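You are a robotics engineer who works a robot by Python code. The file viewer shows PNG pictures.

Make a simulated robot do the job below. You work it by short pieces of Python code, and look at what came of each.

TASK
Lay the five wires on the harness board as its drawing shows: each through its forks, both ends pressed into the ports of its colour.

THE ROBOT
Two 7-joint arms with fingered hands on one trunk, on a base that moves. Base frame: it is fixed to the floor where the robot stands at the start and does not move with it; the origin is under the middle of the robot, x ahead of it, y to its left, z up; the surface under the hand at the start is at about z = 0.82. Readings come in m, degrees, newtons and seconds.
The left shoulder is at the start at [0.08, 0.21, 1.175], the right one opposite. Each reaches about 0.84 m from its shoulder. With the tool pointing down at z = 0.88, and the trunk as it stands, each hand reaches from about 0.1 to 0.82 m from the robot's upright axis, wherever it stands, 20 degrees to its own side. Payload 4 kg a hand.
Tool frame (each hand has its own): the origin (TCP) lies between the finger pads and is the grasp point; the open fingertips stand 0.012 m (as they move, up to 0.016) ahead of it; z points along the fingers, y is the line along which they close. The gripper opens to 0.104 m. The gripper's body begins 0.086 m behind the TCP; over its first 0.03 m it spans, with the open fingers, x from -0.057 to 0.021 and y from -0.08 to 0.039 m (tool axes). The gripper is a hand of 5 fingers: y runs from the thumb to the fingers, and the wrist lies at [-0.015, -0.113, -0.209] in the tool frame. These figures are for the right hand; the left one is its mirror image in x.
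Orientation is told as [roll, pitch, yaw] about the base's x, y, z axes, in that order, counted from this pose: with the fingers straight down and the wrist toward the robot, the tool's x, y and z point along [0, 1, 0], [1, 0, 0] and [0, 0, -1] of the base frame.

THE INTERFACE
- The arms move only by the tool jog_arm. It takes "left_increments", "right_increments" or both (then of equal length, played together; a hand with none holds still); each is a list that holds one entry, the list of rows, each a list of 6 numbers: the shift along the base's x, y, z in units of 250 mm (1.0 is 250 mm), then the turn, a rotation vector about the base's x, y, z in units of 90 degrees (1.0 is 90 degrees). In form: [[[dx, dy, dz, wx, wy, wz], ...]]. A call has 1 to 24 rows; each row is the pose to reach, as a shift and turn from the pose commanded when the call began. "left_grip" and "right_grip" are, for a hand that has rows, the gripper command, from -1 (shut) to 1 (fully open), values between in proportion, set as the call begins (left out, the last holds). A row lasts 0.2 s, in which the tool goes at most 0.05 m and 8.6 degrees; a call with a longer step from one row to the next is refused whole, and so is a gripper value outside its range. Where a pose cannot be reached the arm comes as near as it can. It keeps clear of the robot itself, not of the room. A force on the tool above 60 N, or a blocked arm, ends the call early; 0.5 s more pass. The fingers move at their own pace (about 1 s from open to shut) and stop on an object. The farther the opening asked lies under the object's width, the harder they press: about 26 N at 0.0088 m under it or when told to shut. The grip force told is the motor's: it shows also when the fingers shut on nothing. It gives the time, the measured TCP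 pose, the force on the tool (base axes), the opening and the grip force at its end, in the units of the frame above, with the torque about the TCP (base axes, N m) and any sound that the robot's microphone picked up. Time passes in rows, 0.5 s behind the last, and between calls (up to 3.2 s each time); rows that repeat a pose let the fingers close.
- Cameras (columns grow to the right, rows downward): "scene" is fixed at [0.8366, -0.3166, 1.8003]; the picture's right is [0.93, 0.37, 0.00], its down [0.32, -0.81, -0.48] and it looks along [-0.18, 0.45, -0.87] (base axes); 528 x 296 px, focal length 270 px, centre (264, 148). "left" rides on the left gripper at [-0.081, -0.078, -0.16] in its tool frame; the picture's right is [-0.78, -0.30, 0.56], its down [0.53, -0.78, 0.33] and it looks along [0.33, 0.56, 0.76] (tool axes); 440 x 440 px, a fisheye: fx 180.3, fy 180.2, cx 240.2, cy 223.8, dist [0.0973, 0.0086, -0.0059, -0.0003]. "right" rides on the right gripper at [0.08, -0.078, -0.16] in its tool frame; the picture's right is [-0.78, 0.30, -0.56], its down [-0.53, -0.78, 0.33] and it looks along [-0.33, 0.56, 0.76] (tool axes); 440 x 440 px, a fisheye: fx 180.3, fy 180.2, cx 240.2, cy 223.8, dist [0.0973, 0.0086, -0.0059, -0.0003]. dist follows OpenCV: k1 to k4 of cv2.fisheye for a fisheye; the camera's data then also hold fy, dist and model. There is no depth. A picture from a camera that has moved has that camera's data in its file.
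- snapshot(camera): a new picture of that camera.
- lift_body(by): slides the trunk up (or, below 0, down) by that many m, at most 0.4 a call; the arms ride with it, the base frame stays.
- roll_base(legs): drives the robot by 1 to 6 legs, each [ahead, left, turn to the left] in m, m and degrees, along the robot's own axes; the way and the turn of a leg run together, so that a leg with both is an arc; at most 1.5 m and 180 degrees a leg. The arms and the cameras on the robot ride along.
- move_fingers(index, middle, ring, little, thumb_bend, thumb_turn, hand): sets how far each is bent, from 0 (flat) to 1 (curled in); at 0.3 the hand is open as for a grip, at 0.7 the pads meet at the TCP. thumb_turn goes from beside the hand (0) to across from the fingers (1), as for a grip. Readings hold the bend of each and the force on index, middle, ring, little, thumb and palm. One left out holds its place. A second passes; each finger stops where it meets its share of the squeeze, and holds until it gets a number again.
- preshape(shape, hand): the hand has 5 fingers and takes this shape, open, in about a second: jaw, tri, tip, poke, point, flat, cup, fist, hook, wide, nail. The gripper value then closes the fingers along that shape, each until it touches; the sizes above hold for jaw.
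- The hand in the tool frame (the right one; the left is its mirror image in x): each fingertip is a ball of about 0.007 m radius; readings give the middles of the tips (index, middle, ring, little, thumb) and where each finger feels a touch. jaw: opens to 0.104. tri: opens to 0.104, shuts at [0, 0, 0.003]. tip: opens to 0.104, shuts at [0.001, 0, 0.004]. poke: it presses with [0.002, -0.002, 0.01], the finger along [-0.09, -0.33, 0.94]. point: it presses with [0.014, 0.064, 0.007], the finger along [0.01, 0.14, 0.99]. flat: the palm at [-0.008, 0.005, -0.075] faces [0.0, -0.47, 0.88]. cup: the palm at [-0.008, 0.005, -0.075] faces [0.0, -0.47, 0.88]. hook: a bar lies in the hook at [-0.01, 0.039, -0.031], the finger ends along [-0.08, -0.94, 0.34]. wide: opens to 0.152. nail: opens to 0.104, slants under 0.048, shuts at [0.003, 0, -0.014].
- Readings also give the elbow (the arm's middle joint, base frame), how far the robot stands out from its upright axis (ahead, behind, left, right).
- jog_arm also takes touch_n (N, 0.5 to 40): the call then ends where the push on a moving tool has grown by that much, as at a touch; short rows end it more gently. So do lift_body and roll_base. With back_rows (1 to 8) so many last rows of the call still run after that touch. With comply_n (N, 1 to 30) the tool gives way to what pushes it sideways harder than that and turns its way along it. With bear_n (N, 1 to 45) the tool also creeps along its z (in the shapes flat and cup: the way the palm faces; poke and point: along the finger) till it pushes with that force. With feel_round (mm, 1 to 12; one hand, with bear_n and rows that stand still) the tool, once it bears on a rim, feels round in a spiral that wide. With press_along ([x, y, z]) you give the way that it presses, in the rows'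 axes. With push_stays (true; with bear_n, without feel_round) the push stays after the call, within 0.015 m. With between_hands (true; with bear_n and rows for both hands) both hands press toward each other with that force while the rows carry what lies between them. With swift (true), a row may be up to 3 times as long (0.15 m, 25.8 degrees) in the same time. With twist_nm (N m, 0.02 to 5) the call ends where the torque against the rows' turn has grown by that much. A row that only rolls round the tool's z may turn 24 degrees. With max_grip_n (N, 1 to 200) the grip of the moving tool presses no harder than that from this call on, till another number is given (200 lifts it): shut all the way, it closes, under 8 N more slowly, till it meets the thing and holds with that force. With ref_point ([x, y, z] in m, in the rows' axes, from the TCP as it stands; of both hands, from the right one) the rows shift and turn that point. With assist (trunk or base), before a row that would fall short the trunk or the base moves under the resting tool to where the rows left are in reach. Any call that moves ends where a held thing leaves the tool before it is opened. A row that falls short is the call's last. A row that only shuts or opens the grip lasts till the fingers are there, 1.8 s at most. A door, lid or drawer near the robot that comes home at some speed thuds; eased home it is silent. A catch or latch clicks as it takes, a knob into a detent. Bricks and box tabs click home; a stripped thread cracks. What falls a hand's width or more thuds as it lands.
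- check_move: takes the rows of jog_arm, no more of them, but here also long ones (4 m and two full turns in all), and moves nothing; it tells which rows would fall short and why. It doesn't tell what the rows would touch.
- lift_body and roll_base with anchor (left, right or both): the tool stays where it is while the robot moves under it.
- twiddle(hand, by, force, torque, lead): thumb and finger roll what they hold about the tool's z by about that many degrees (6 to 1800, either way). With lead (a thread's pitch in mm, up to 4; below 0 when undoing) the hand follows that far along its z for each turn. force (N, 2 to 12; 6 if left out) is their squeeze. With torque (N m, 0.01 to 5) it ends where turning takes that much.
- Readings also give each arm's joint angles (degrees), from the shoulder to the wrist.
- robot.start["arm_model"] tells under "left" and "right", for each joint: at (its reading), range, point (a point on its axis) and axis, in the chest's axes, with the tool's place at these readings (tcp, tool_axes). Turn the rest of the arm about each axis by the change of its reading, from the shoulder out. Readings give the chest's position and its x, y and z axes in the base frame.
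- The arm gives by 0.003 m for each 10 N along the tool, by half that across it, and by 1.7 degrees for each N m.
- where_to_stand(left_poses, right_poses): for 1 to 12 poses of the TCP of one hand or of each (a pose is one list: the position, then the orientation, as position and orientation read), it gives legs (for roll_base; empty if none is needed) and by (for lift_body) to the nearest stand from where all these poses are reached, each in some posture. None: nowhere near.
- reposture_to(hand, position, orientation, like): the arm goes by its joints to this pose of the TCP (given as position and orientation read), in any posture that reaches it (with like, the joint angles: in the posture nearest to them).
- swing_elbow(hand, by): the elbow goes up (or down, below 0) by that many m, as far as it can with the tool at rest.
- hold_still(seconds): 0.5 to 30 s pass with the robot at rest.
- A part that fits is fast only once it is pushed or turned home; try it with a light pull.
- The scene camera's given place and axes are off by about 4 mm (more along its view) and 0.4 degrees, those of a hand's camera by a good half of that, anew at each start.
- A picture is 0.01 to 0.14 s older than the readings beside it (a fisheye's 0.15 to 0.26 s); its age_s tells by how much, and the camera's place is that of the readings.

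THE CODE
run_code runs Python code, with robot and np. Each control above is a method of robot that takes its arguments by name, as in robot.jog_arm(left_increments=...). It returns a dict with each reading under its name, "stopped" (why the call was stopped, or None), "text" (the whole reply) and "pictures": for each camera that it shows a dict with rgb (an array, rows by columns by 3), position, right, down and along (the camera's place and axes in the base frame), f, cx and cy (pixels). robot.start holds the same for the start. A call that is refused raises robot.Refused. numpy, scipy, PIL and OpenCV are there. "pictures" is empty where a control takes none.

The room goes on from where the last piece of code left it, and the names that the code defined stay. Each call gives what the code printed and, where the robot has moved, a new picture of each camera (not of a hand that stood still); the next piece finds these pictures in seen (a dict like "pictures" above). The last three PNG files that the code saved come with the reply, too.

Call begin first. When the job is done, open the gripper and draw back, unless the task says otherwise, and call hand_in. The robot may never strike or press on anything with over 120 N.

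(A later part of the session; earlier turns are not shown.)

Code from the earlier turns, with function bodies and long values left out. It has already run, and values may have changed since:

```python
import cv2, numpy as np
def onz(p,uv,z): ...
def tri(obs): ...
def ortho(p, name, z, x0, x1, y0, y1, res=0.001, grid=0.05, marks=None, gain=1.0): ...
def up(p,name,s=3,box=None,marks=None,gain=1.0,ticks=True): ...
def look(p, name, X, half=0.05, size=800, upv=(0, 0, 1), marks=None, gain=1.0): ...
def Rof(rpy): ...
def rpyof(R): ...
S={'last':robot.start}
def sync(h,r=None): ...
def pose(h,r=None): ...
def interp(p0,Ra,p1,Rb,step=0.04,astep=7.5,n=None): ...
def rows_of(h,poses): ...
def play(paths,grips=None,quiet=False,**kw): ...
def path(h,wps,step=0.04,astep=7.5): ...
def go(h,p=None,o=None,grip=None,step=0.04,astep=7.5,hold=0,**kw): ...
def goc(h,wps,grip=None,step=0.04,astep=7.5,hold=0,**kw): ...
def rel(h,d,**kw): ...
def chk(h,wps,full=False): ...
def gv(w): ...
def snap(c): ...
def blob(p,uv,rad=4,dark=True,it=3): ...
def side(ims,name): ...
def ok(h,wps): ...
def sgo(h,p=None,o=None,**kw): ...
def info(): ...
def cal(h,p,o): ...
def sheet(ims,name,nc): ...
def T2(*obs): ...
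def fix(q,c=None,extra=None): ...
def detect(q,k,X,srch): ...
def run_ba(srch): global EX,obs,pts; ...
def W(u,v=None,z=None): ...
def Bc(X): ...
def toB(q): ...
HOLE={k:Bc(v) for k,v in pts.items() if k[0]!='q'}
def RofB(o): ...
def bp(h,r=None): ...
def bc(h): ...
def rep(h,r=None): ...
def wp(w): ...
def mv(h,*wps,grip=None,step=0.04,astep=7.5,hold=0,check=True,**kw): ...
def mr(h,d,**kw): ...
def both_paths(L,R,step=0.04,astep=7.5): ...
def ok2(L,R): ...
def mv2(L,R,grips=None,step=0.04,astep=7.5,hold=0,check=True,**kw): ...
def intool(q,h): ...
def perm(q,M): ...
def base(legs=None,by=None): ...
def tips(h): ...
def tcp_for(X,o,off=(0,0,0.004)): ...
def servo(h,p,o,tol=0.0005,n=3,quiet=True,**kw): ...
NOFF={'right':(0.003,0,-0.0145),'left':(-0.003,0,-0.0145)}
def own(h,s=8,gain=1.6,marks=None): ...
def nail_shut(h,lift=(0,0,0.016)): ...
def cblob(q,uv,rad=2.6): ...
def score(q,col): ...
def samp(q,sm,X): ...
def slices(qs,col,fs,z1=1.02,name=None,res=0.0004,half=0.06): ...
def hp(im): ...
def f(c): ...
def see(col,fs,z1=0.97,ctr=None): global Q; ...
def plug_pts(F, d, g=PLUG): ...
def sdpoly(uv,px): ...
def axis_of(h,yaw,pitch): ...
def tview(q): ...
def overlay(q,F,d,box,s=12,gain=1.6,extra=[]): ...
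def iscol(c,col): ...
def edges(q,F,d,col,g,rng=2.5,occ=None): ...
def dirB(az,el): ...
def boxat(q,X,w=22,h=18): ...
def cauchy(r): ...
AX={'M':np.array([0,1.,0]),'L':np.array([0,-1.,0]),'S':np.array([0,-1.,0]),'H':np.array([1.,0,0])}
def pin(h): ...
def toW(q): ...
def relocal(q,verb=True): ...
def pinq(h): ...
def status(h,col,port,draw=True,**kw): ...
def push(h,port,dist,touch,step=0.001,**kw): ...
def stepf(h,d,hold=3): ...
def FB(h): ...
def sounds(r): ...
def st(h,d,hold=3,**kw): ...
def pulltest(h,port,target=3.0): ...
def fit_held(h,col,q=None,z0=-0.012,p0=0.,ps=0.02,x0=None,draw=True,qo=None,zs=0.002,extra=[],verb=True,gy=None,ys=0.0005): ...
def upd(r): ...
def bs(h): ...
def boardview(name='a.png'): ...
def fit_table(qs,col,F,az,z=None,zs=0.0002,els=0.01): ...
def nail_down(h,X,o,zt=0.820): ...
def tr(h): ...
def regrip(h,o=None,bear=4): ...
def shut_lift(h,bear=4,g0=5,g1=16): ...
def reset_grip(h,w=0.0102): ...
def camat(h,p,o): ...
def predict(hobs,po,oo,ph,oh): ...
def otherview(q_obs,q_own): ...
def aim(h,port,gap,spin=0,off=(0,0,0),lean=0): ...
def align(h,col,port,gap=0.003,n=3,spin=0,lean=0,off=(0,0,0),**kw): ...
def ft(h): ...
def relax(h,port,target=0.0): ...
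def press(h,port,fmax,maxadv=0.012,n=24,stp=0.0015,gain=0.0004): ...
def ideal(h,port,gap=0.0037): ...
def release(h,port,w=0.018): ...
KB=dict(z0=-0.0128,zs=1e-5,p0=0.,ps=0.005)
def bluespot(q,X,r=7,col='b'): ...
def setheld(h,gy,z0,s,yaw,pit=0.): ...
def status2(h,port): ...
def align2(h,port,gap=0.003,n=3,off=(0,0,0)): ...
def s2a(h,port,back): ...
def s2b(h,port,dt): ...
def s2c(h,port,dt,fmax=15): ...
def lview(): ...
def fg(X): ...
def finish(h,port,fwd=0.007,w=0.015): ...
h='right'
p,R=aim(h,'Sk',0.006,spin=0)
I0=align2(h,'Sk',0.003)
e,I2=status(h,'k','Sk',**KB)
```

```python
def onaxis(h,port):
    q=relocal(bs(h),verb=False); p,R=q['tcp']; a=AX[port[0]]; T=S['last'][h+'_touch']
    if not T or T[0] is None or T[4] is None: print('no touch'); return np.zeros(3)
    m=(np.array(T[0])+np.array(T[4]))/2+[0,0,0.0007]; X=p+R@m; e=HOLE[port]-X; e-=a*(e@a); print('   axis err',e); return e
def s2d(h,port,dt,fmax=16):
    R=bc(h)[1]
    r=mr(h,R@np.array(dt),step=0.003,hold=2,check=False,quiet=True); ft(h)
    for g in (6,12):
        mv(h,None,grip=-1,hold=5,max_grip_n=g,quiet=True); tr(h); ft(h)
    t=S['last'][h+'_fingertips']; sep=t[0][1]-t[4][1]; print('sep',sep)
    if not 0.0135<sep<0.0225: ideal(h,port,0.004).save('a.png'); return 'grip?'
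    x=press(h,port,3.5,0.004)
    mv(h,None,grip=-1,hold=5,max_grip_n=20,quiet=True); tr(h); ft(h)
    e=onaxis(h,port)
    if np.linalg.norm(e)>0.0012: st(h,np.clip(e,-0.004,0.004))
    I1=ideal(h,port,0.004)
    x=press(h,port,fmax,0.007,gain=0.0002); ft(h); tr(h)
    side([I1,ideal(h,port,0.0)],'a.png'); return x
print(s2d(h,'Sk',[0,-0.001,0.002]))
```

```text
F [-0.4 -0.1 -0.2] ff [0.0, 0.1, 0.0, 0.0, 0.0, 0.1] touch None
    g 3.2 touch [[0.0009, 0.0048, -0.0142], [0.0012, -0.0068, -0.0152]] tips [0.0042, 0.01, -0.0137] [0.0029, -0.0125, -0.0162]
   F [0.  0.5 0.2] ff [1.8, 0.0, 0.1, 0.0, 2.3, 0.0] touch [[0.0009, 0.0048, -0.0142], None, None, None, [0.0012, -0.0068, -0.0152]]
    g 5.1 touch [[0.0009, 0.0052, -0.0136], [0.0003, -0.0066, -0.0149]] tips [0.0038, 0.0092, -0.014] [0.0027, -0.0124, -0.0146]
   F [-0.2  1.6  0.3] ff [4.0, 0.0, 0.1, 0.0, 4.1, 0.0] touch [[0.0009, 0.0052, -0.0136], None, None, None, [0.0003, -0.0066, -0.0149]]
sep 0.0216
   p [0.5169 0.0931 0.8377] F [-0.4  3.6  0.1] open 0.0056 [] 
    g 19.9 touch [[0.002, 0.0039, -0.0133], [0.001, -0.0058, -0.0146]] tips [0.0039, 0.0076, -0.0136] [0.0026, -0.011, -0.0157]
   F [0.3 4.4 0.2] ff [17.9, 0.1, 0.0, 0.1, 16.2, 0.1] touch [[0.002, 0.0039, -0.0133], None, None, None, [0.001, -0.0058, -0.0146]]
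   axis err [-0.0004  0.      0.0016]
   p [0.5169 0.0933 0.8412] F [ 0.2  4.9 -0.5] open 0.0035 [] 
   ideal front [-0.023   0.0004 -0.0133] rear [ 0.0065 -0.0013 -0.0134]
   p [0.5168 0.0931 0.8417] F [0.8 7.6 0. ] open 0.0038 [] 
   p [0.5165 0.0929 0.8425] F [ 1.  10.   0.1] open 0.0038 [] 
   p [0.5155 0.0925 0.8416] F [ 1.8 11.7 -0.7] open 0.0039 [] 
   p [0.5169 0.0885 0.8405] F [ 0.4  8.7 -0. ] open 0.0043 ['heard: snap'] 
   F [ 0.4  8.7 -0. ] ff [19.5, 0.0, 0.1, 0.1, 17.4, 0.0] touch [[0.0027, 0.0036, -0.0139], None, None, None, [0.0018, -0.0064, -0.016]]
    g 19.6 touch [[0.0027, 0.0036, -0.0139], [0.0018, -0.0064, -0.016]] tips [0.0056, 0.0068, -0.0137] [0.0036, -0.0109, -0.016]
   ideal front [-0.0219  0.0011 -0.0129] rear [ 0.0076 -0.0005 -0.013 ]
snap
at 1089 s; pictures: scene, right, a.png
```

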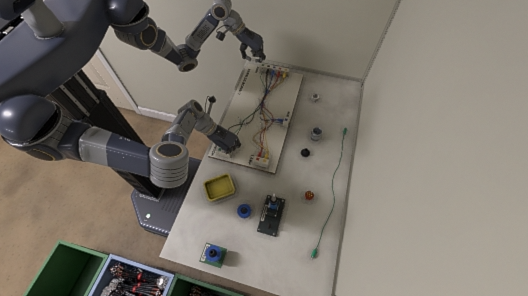

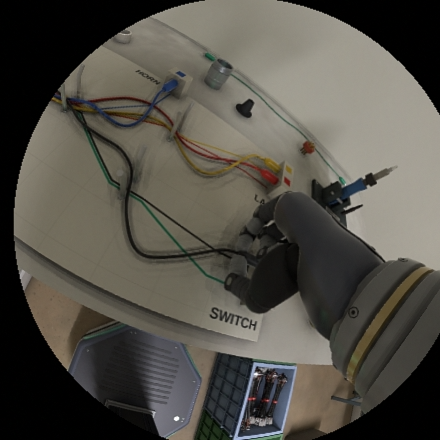

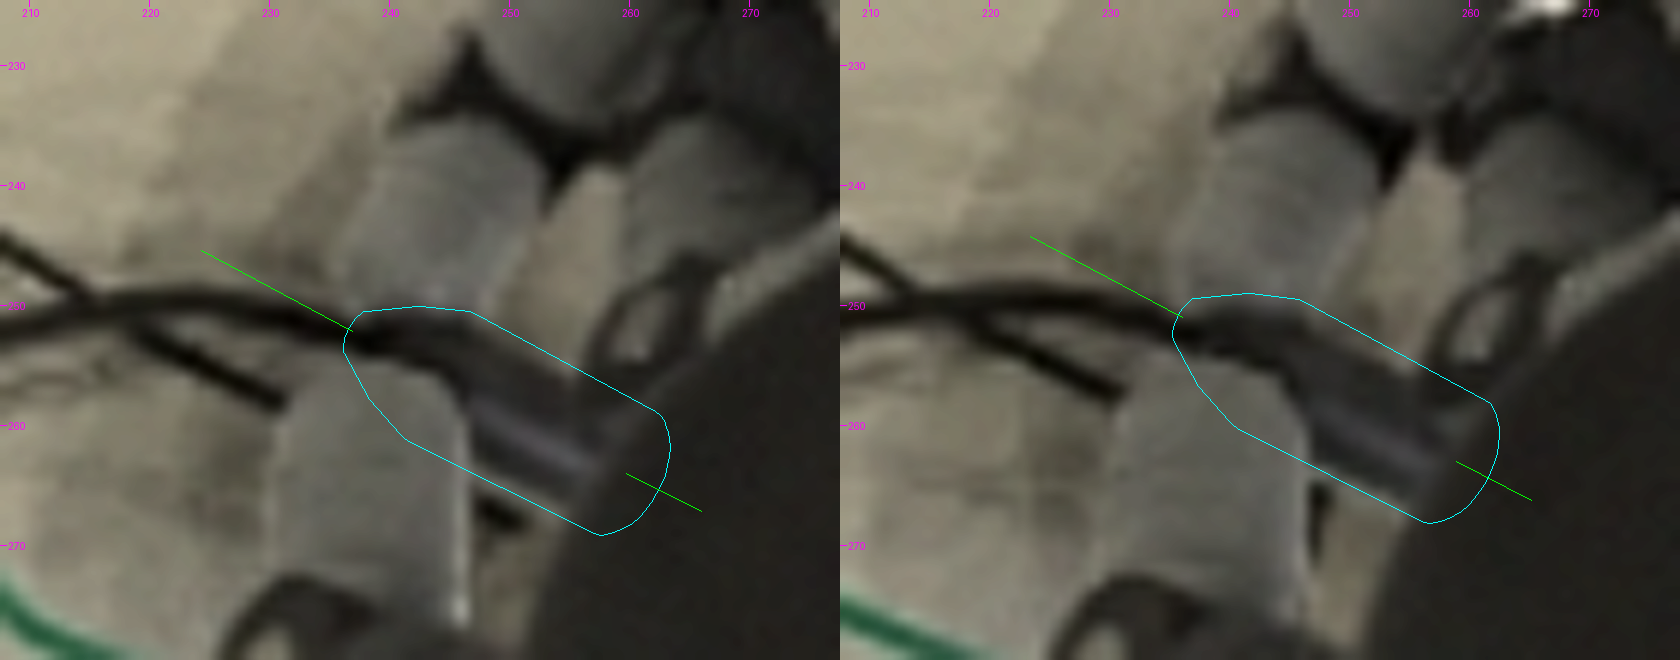

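```python
finish(h,'Sk',fwd=0.006,w=0.016)
mv(h,([0.52,0.09,0.97],[0,0,0]),step=0.02,hold=1)
a=bs('right'); c=bs('left')
look(a,'a.png',HOLE['Sk']+[0.0,0.01,0],0.06,600,gain=1.4)
boardview('b.png')
```

```text
p [0.5157 0.0873 0.8416] F [ 0.2  9.4 -0.7] open 0.0043 [] 
   p [0.5155 0.0883 0.8409] F [-0.3  3.8 -0.9] open 0.0042 [] 
   p [0.5164 0.0893 0.841 ] F [-0.2  0.5 -0.3] open 0.0039 [] 
    g 4.3 touch [[0.0024, 0.0048, -0.0146], [0.0029, -0.006, -0.0154]] tips [0.003, 0.0088, -0.0139] [0.0033, -0.0121, -0.0162]
   p [0.5174 0.0858 0.8407] F [-0.  -0.9  0.2] open 0.008 [] 
   p [0.5171 0.0856 0.8407] F [-0.3 -3.3  0.1] open 0.0067 [] 
   p [0.5169 0.0847 0.8429] F [-0.3 -0.8 -0.2] open 0.0064 [] 
pull 3.2502084426959743
   F [ 0.1 -0.   0.2] ff [0.0, 0.1, 0.0, 0.0, 0.0, 0.0] touch None
R t 1104.0 p [0.5156 0.0848 0.8851] o [ 0.   0.  -3.3] F [-0.5  0.3  0.9] open 0.016 g 0.1 ff [0.0, 0.1, 0.1] stop None 
R t 1105.3 p [0.5195 0.0908 0.9706] o [-0.2  0.2  0.4] F [-0.3 -1.   1. ] open 0.016 g 0.0 ff [0.0, 0.0, 0.0] stop None
at 1105 s; pictures: scene, right, a.png, b.png
```

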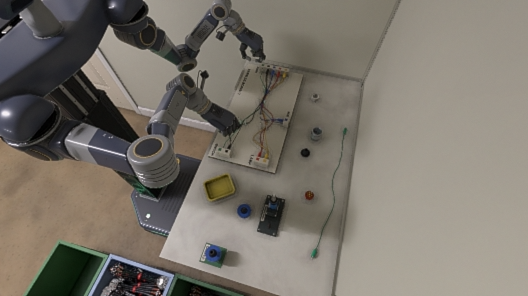

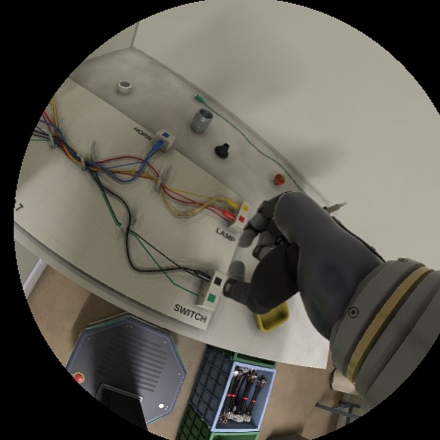

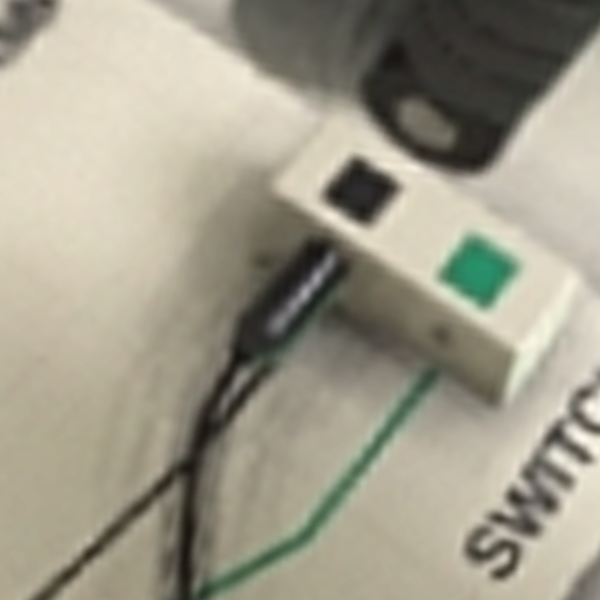

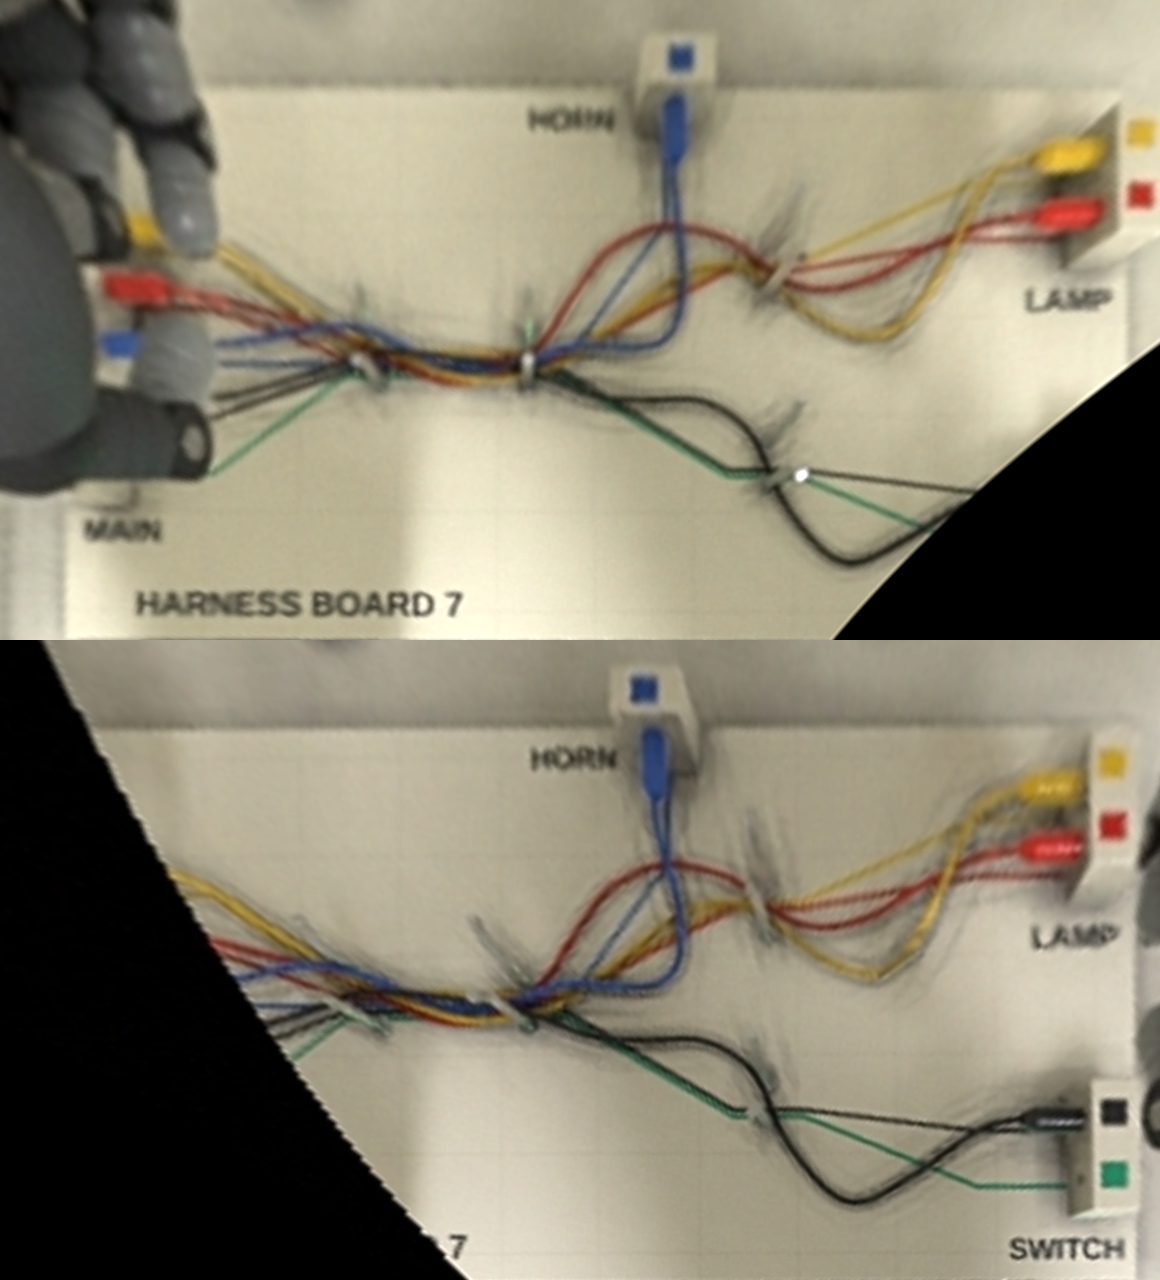

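```python
mv2([([0.52,0.45,1.07],[0,0,0])],[([0.56,0.0,1.07],[0,0,0])])
mv(h,([0.62,-0.25,1.07],[0,0,0]),grip=gv(0.022))
base([[0.135,0,0]],-0.02)
mv(h,([0.85,-0.25,1.03],[0,0,-5]),([0.915,-0.225,0.89],[0,0,-10]),hold=2); info()
q=bs(h); F,d,E=fit_table([q],'g',[0.918,-0.229],-103)
side([overlay(q,F,d,boxat(q,F-d*0.012)),look(bs('scene'),None,[0.87,-0.2,0.9],0.16,600,gain=1.3)['I']],'a.png')
```

```text
L t 1106.7 p [0.521  0.4498 1.0699] o [-0.2 -0.3 -0.1] F [-0.7  0.5  0.5] open 0.015 g 0.1 ff [0.0, 0.1, 0.0] stop None 
R t 1106.7 p [0.5602 0.0014 1.0711] o [-0.2  0.2  0.4] F [0.2 0.2 0.6] open 0.016 g 0.0 ff [0.0, 0.0, 0.0] stop None 
R t 1109.1 p [ 0.6191 -0.2499  1.0691] o [-0.2  0.1  0.4] F [ 0.3 -0.4  0.5] open 0.0211 g 0.0 ff [0.0, 0.0, 0.1] stop None 
roll None [0.2464, 0.0339, 4.9]
lift None [0.2475, 0.0316, 1.2147]
R t 1114.2 p [ 0.9166 -0.2248  0.8907] o [ 0.3  0.1 -9.9] F [-0.   0.6  0.6] open 0.0211 g 0.1 ff [0.1, 0.0, 0.0] stop None 
   left_elbow [0.3241, 0.4736, 1.0156]
   right_elbow [0.5882, -0.3365, 1.1513]
   left_joint angles [77.8, 51.5, -35.3, 107.0, 55.7, -105.5, -7.8]
   right_joint angles [35.0, 77.5, -95.3, 64.2, 52.4, -53.3, 52.0]
   stands out [0.732, 0.27, 0.505, 0.458]
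   robot x, y, heading [0.2462, 0.0339, 4.9]
   chest position [0.2479, 0.0315, 1.2152]
   trunk travel left (down, up) [-0.588, 0.252]
  n [79] inl 69 F [ 0.919  -0.2282  0.8258] az,el [-103.1   -0. ]
at 1114 s; pictures: scene, right, left, a.png
```

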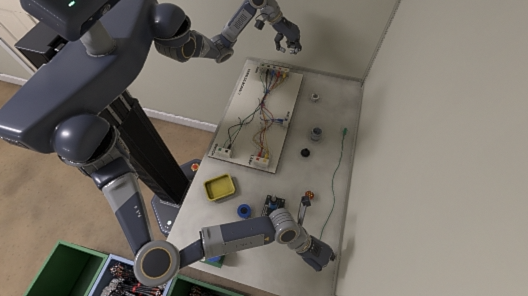

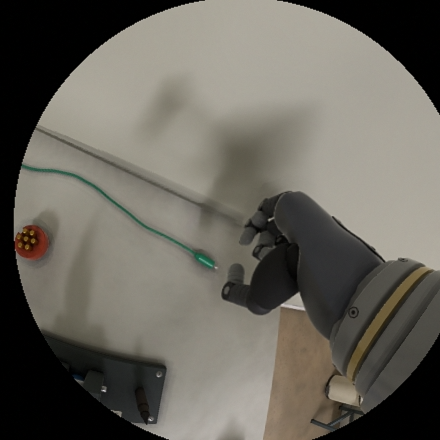

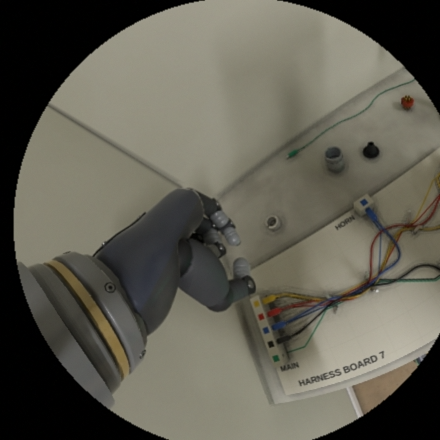

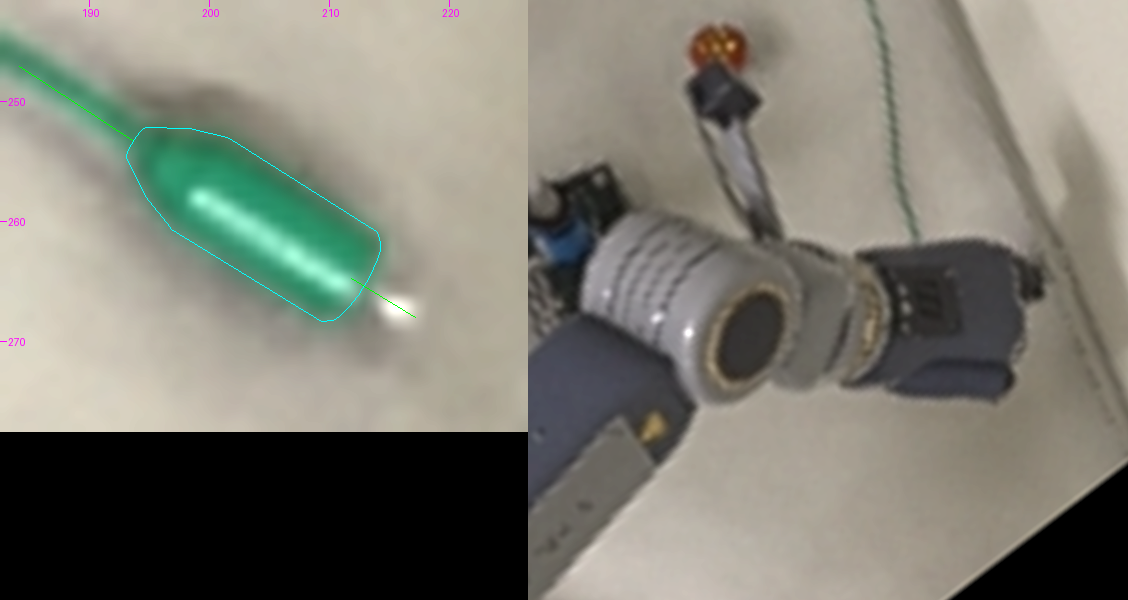

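```python
X=F-d*0.0155; o=[0,0,-11]
mv(h,(tcp_for([X[0],X[1],0.855],o,NOFF[h]),o),step=0.008,hold=2,touch_n=3); ft(h)
q=bs(h); F,d,E=fit_table([q],'g',F,-103); I=overlay(q,F,d,boxat(q,F-d*0.012))
X=F-d*0.0155
nail_down(h,X,o); ft(h)
q=bs(h); side([I,look(q,None,X,0.05,500,gain=1.5)['I']],'a.png')
```

```text
R t 1117.0 p [ 0.9221 -0.2173  0.8405] o [  0.2   0.3 -10.9] F [ 0.2 -0.2  1.1] open 0.0211 g 0.0 ff [0.0, 0.1, 0.1] stop None 
   F [ 0.5  0.1 -0. ] ff [0.0, 0.1, 0.0, 0.1, 0.1, 0.0] touch None
  n [73] inl 60 F [ 0.9197 -0.227   0.8258] az,el [-102.3   -0. ]
  err [-0.0004  0.0014 -0.0137]
R t 1120.9 p [ 0.9229 -0.2142  0.8124] o [  0.3   0.3 -10.9] F [-0.6 -0.3  1.6] open 0.0224 g 0.1 ff [2.0, 0.1, 0.5] stop None 
  tips (array([ 0.941 , -0.2159,  0.8264]), array([ 0.9045, -0.2089,  0.8275]))
   F [ 0.1 -0.1  1.4] ff [2.0, 0.1, 0.0, 0.1, 0.5, 0.0] touch [[0.0064, 0.0134, -0.0071], None, None, None, [0.0022, -0.0189, -0.0074]]
at 1121 s; pictures: scene, right, a.png
```

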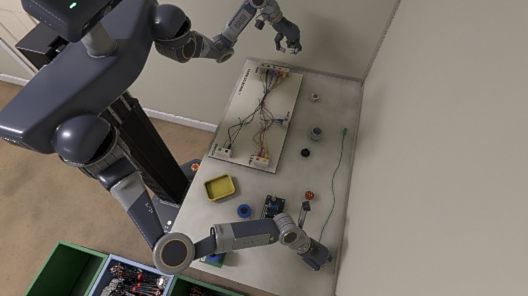

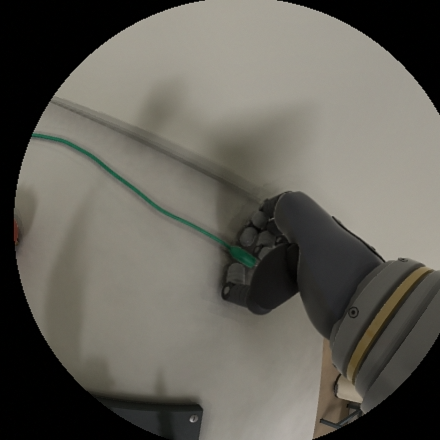

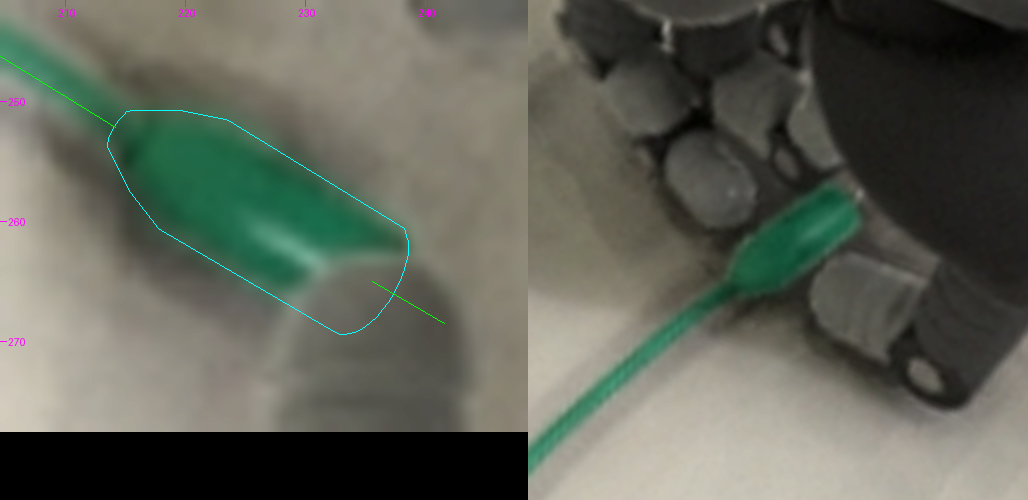

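```python
nail_shut(h); tr(h)
fit_held(h,'g',**KB).save('a.png')
```

```text
R t 1123.2 p [ 0.923  -0.2143  0.812 ] o [  0.3   0.2 -10.9] F [ 0.7 -0.3  2.2] open 0.008 g 5.0 ff [7.6, 0.0, 4.2] stop None 
  tips (array([ 0.9323, -0.2123,  0.8272]), array([ 0.91  , -0.21  ,  0.8267]))
R t 1124.0 p [ 0.9211 -0.2144  0.827 ] o [  0.2   0.3 -10.9] F [-0.8  0.7  0.6] open 0.0076 g 4.5 ff [3.6, 0.0, 3.6] stop None 
R t 1124.9 p [ 0.9215 -0.214   0.8272] o [  0.2   0.3 -10.9] F [0.7 0.5 0.4] open 0.0063 g 10.1 ff [8.7, 0.0, 8.7] stop None 
    g 10.1 touch [[0.0035, 0.0045, -0.0141], [0.0027, -0.0065, -0.0149]] tips [0.0037, 0.0089, -0.0139] [0.002, -0.0121, -0.0148]
  right inl 53 / 82 grip y,z [-0.002  -0.0128] fing y -0.0016 sep 0.021 front 0.0165 yaw,pitch [0.3 0. ] tip [-0.022  -0.0018 -0.0128]
at 1125 s; pictures: scene, right, a.png
```

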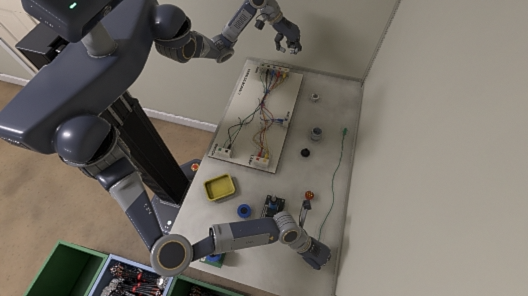

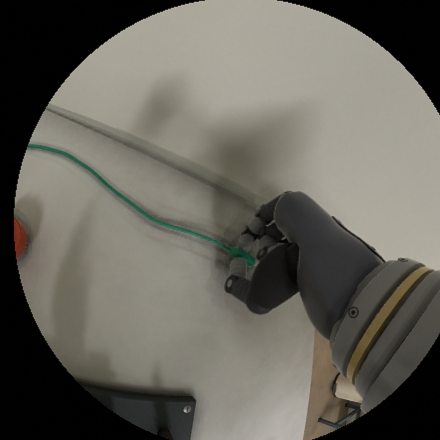

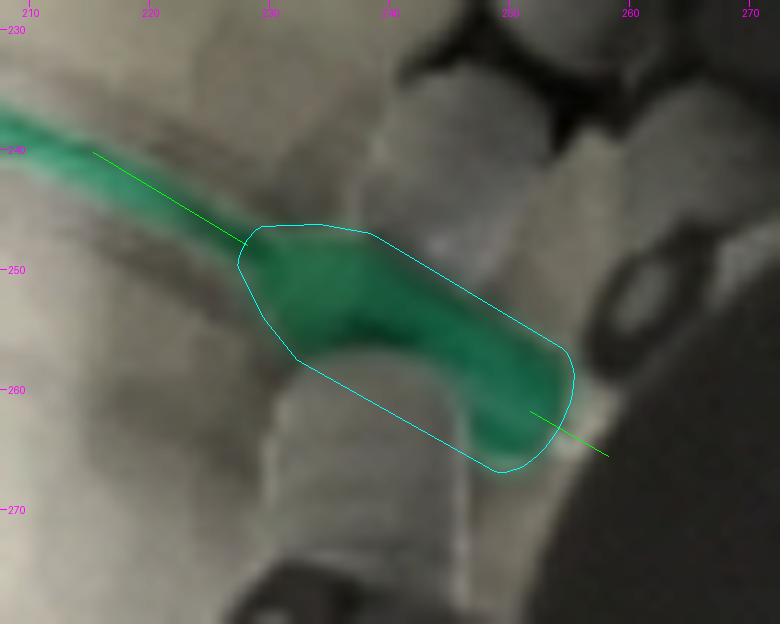

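```python
mv(h,([0.92,-0.21,0.93],[0,0,-8]),([0.915,-0.17,1.02],[0,0,-4]),([0.91,-0.08,1.10],[0,0,0]),([0.90,0.02,1.17],[0,0,0]),step=0.02); tr(h)
base(None,0.235)
mv(h,[0.885,0.07,1.445],step=0.015)
upd(robot.hold_still(seconds=2)); info(); tr(h)
a=bs('right'); b=bs('scene'); c=bs('left')
X=[0.885,0.105,0.955]
side([look(q,None,X,0.12,600,gain=1.3,marks=[X])['I'] for q in (a,b,c)],'a.png')
```

```text
R t 1131.2 p [0.8993 0.0203 1.1688] o [-0.3 -0.1 -0.1] F [0.1 0.1 0.2] open 0.0063 g 10.0 ff [8.6, 0.0, 8.6] stop None 
    g 10.0 touch [[0.0028, 0.0066, -0.0143], [0.0037, -0.0071, -0.0148]] tips [0.0037, 0.0089, -0.0139] [0.002, -0.0121, -0.0148]
lift None [0.2508, 0.0331, 1.4448]
R t 1137.4 p [0.8859 0.0693 1.4445] o [-0.3 -0.1 -0.1] F [ 0.3 -0.6 -1.1] open 0.0069 g 9.9 ff [8.9, 0.0, 8.8] stop None 
   left_elbow [0.3251, 0.4707, 1.2477]
   right_elbow [0.6203, -0.124, 1.5558]
   left_joint angles [77.7, 51.6, -35.0, 107.1, 55.7, -105.8, -7.7]
   right_joint angles [-8.8, 111.2, -83.1, 40.2, 70.5, -85.8, 47.5]
   stands out [0.69, 0.27, 0.506, 0.282]
   robot x, y, heading [0.2463, 0.0339, 4.9]
   chest position [0.2488, 0.0336, 1.4479]
   trunk travel left (down, up) [-0.823, 0.017]
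    g 10.4 touch [[0.0043, 0.0037, -0.014], [0.0027, -0.0067, -0.0146]] tips [0.0056, 0.0099, -0.0133] [0.003, -0.0118, -0.0149]
at 1140 s; pictures: scene, right, left, a.png
```

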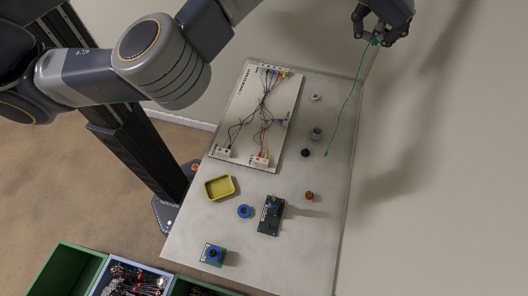

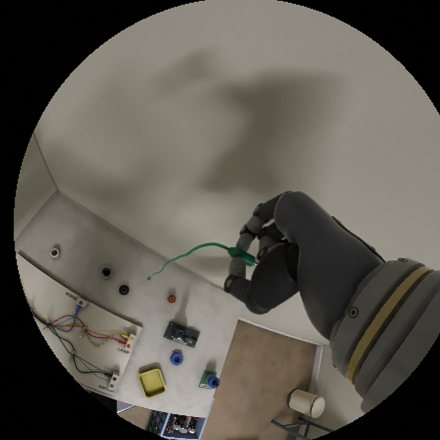

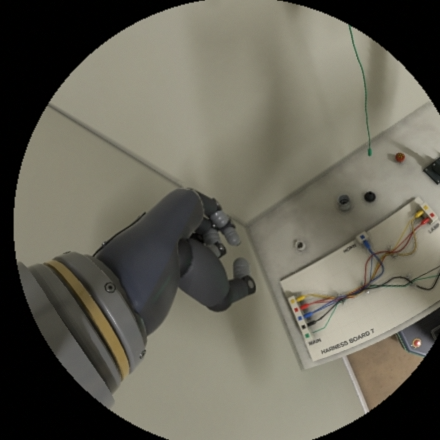

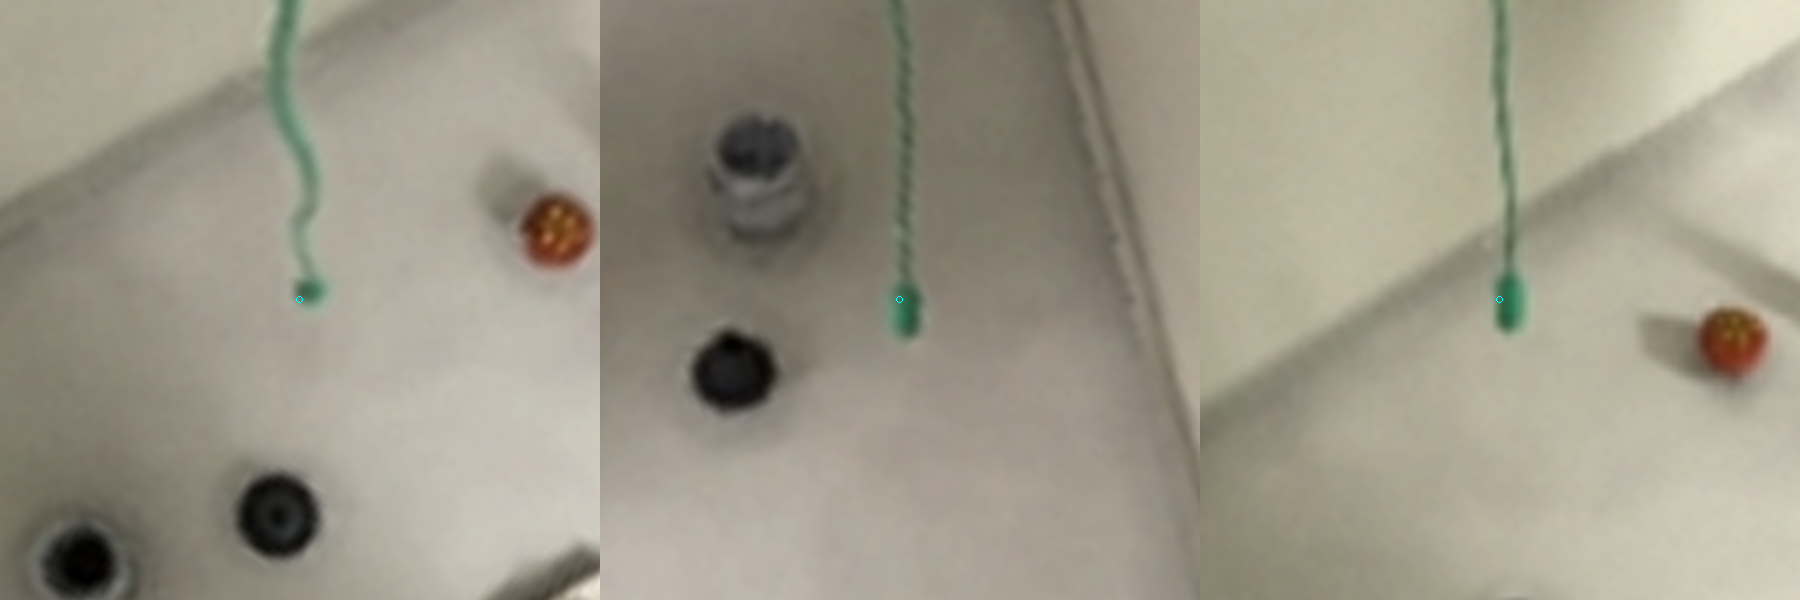

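```python
base([[-0.135,0,0]])
mv('left',([0.62,0.49,1.33],[0,0,0]))
mv(h,([0.56,0.22,1.445],[0,0,0]),([0.49,0.322,1.44],[0,0,0]),step=0.012)
upd(robot.hold_still(seconds=4)); info(); tr(h)
a=bs('right'); b=bs('scene'); c=bs('left')
X=bp(h)[0]+[0.003,0.033,-0.492]; print(X)
side([look(q,None,X,0.1,600,gain=1.3,marks=[X])['I'] for q in (a,b,c)],'a.png')
```

```text
roll None [0.1134, 0.0215, 5.0]
L t 1144.2 p [0.6234 0.4893 1.3297] o [-0.2  0.  -0. ] F [ 0.4 -0.3 -0.2] open 0.015 g 0.1 ff [0.0, 0.1, 0.1] stop None 
R t 1155.0 p [0.4933 0.3228 1.4377] o [ 0.   0.1 -0.2] F [0.2 0.1 0.2] open 0.0055 g 10.1 ff [8.8, 0.0, 8.7] stop None 
   left_elbow [0.2499, 0.5015, 1.3263]
   right_elbow [0.2709, 0.1138, 1.466]
   left_joint angles [66.2, 69.6, -37.2, 80.8, 57.5, -96.3, -8.2]
   right_joint angles [-72.3, 97.3, 8.5, 27.2, -45.2, -104.7, 52.4]
   stands out [0.565, 0.27, 0.547, 0.287]
   robot x, y, heading [0.1138, 0.0215, 4.9]
   chest position [0.1145, 0.0246, 1.4451]
   trunk travel left (down, up) [-0.823, 0.017]
    g 10.3 touch [[0.0028, 0.0039, -0.0138], [0.0033, -0.007, -0.0149]] tips [0.0031, 0.0094, -0.0139] [0.003, -0.0118, -0.0149]
[0.4968 0.3555 0.9456]
at 1159 s; pictures: scene, right, left, a.png
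```

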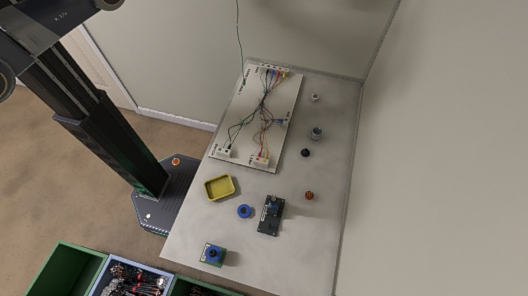

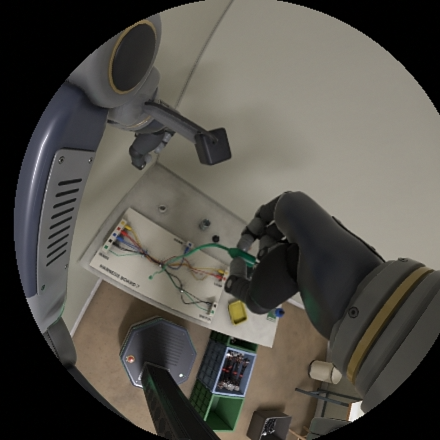

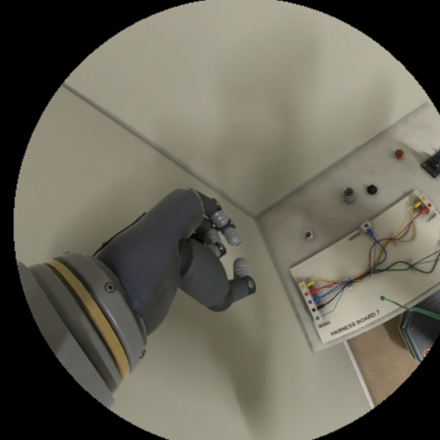

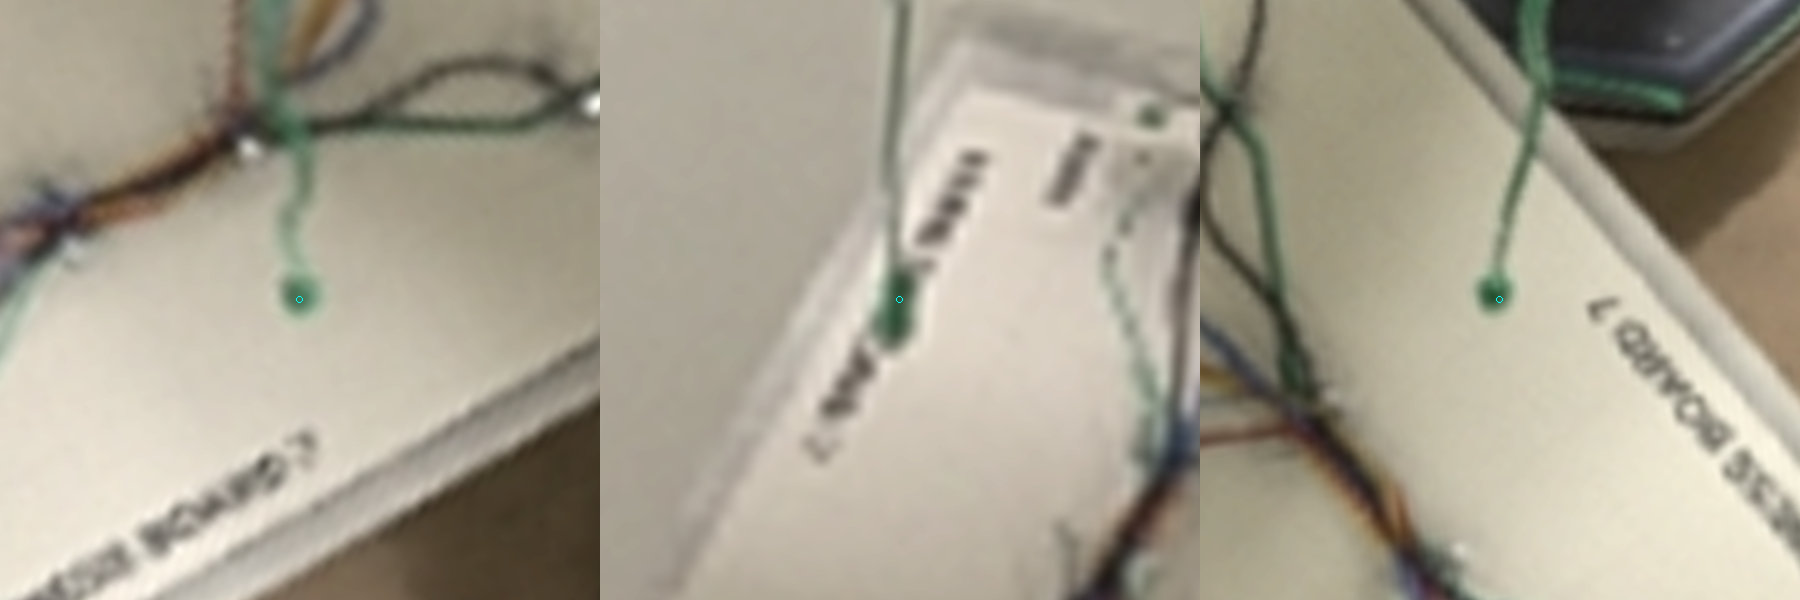

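```python
mr(h,[-0.002,0,0],step=0.004,quiet=True)
base(None,-0.083)
upd(robot.hold_still(seconds=1))
p0=bc(h)[0]
mv(h,p0+[0,-0.02,-0.015],p0+[0,-0.06,-0.04],p0+[0,-0.10,-0.075],step=0.012,hold=2); info()
a=bs('right'); b=bs('scene'); c=bs('left')
side([ortho(q,'I',0.841,0.42,0.61,0.22,0.46,0.0004,0.02,gain=1.4) for q in (c,a,b)],'a.png')
```

```text
lift None [0.1144, 0.0238, 1.3658]
R t 1165.9 p [0.4916 0.2232 1.2805] o [ 0.   0.1 -0.1] F [0.5 1.3 0.1] open 0.006 g 10.3 ff [9.0, 0.1, 9.0] stop None 
   left_elbow [0.2487, 0.5012, 1.2421]
   right_elbow [0.2523, 0.0916, 1.2491]
   left_joint angles [66.2, 69.1, -37.2, 80.9, 57.2, -96.1, -8.4]
   right_joint angles [-75.2, 70.8, 15.4, 72.2, -53.5, -111.8, 33.2]
   stands out [0.565, 0.27, 0.546, 0.286]
   robot x, y, heading [0.1138, 0.0215, 4.9]
   chest position [0.1142, 0.0235, 1.3658]
   trunk travel left (down, up) [-0.74, 0.1]
at 1167 s; pictures: scene, right, left, a.png
```

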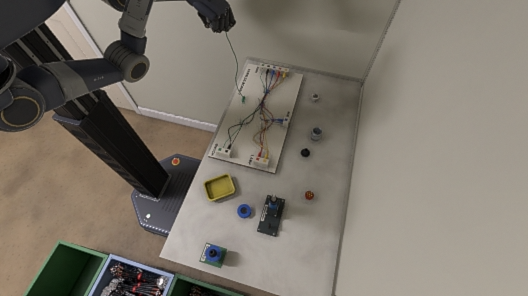

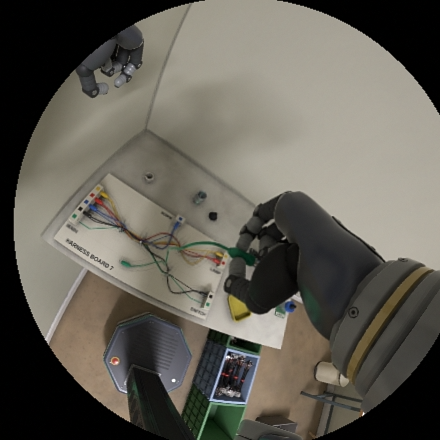

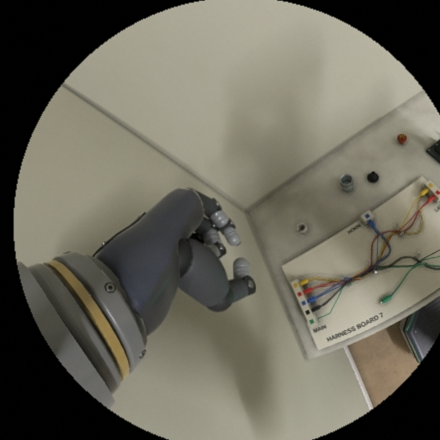

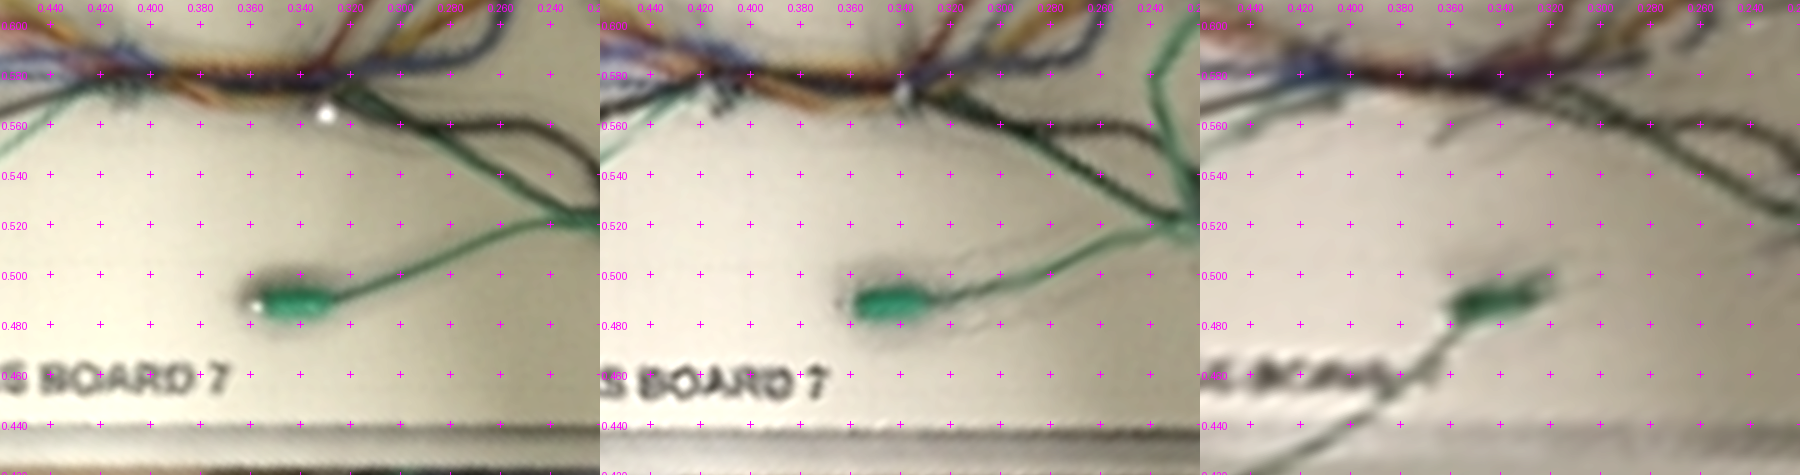

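```python
r=upd(robot.swing_elbow(hand='right',by=0.22)); print(r['stopped'],r['text'][:300]); sync('right'); info(); tr(h); print(bp(h)[0])
```

```text
None clock: 1167.7
left_position: [0.5746, 0.5438, 1.2452]
left_orientation: [-0.2, 0.0, 5.2]
left_contact_force: [0.1, 0.6, -0.6]
left_torque: [0.02, -0.01, 0.01]
left_opening: 0.015
left_grasp_force: 0.0
left_shape: nail
left_bend: [0.73, 0.93, 0.95, 0.96, 0.5, 1.0]
left_finger forces: [0.0, 0.0, 0.1, 
   left_elbow [0.2528, 0.4998, 1.2453]
   right_elbow [0.1771, 0.1053, 1.2894]
   left_joint angles [66.1, 69.2, -37.1, 80.8, 57.3, -96.2, -8.4]
   right_joint angles [-89.2, 78.1, 40.3, 72.1, -76.4, -98.0, 26.4]
   stands out [0.565, 0.27, 0.546, 0.272]
   robot x, y, heading [0.1138, 0.0215, 4.9]
   chest position [0.1134, 0.0239, 1.3654]
   trunk travel left (down, up) [-0.74, 0.1]
    g 10.3 touch [[0.0038, 0.0042, -0.0145], [0.0036, -0.0071, -0.0149]] tips [0.0046, 0.0082, -0.0137] [0.0034, -0.0127, -0.0147]
[0.4901 0.2217 1.281 ]
at 1168 s; pictures: scene
```

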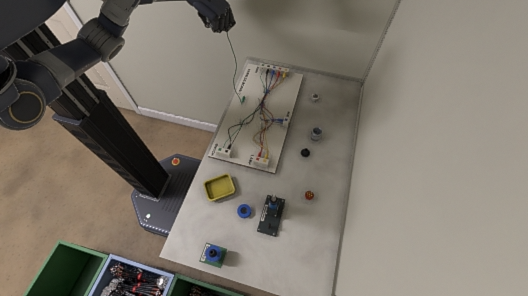

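```python
r=upd(robot.swing_elbow(hand='right',by=-0.05)); print(r['stopped'],r['right_elbow'],r['right_joint angles']); sync('right')
mv(h,[0.492,0.15,1.22],[0.492,0.08,1.15],step=0.012,hold=1); info(); tr(h)
a=bs('right'); b=bs('scene'); c=bs('left')
side([ortho(q,'I',0.841,0.42,0.61,0.18,0.42,0.0004,0.02,gain=1.4) for q in (c,a,b)],'a.png')
```

```text
None [0.2706, 0.0871, 1.2453] [-71.7, 70.2, 9.5, 72.0, -48.1, -114.4, 35.4]
R t 1174.0 p [0.4908 0.0825 1.1517] o [ 0.1  0.1 -0.1] F [-0.2 -0.9 -0.2] open 0.0063 g 10.4 ff [9.6, 0.1, 9.6] stop None 
   left_elbow [0.2511, 0.5006, 1.2457]
   right_elbow [0.2009, 0.0036, 1.1299]
   left_joint angles [66.2, 69.2, -37.1, 80.7, 57.3, -96.1, -8.5]
   right_joint angles [-83.9, 41.3, 35.9, 107.6, -51.6, -103.2, 19.1]
   stands out [0.565, 0.27, 0.546, 0.288]
   robot x, y, heading [0.1138, 0.0215, 4.9]
   chest position [0.1141, 0.0233, 1.3657]
   trunk travel left (down, up) [-0.74, 0.1]
    g 10.4 touch [[0.0049, 0.0045, -0.0138], [0.0027, -0.0068, -0.015]] tips [0.0046, 0.0082, -0.0137] [0.0031, -0.0124, -0.0151]
at 1174 s; pictures: scene, right, a.png
```

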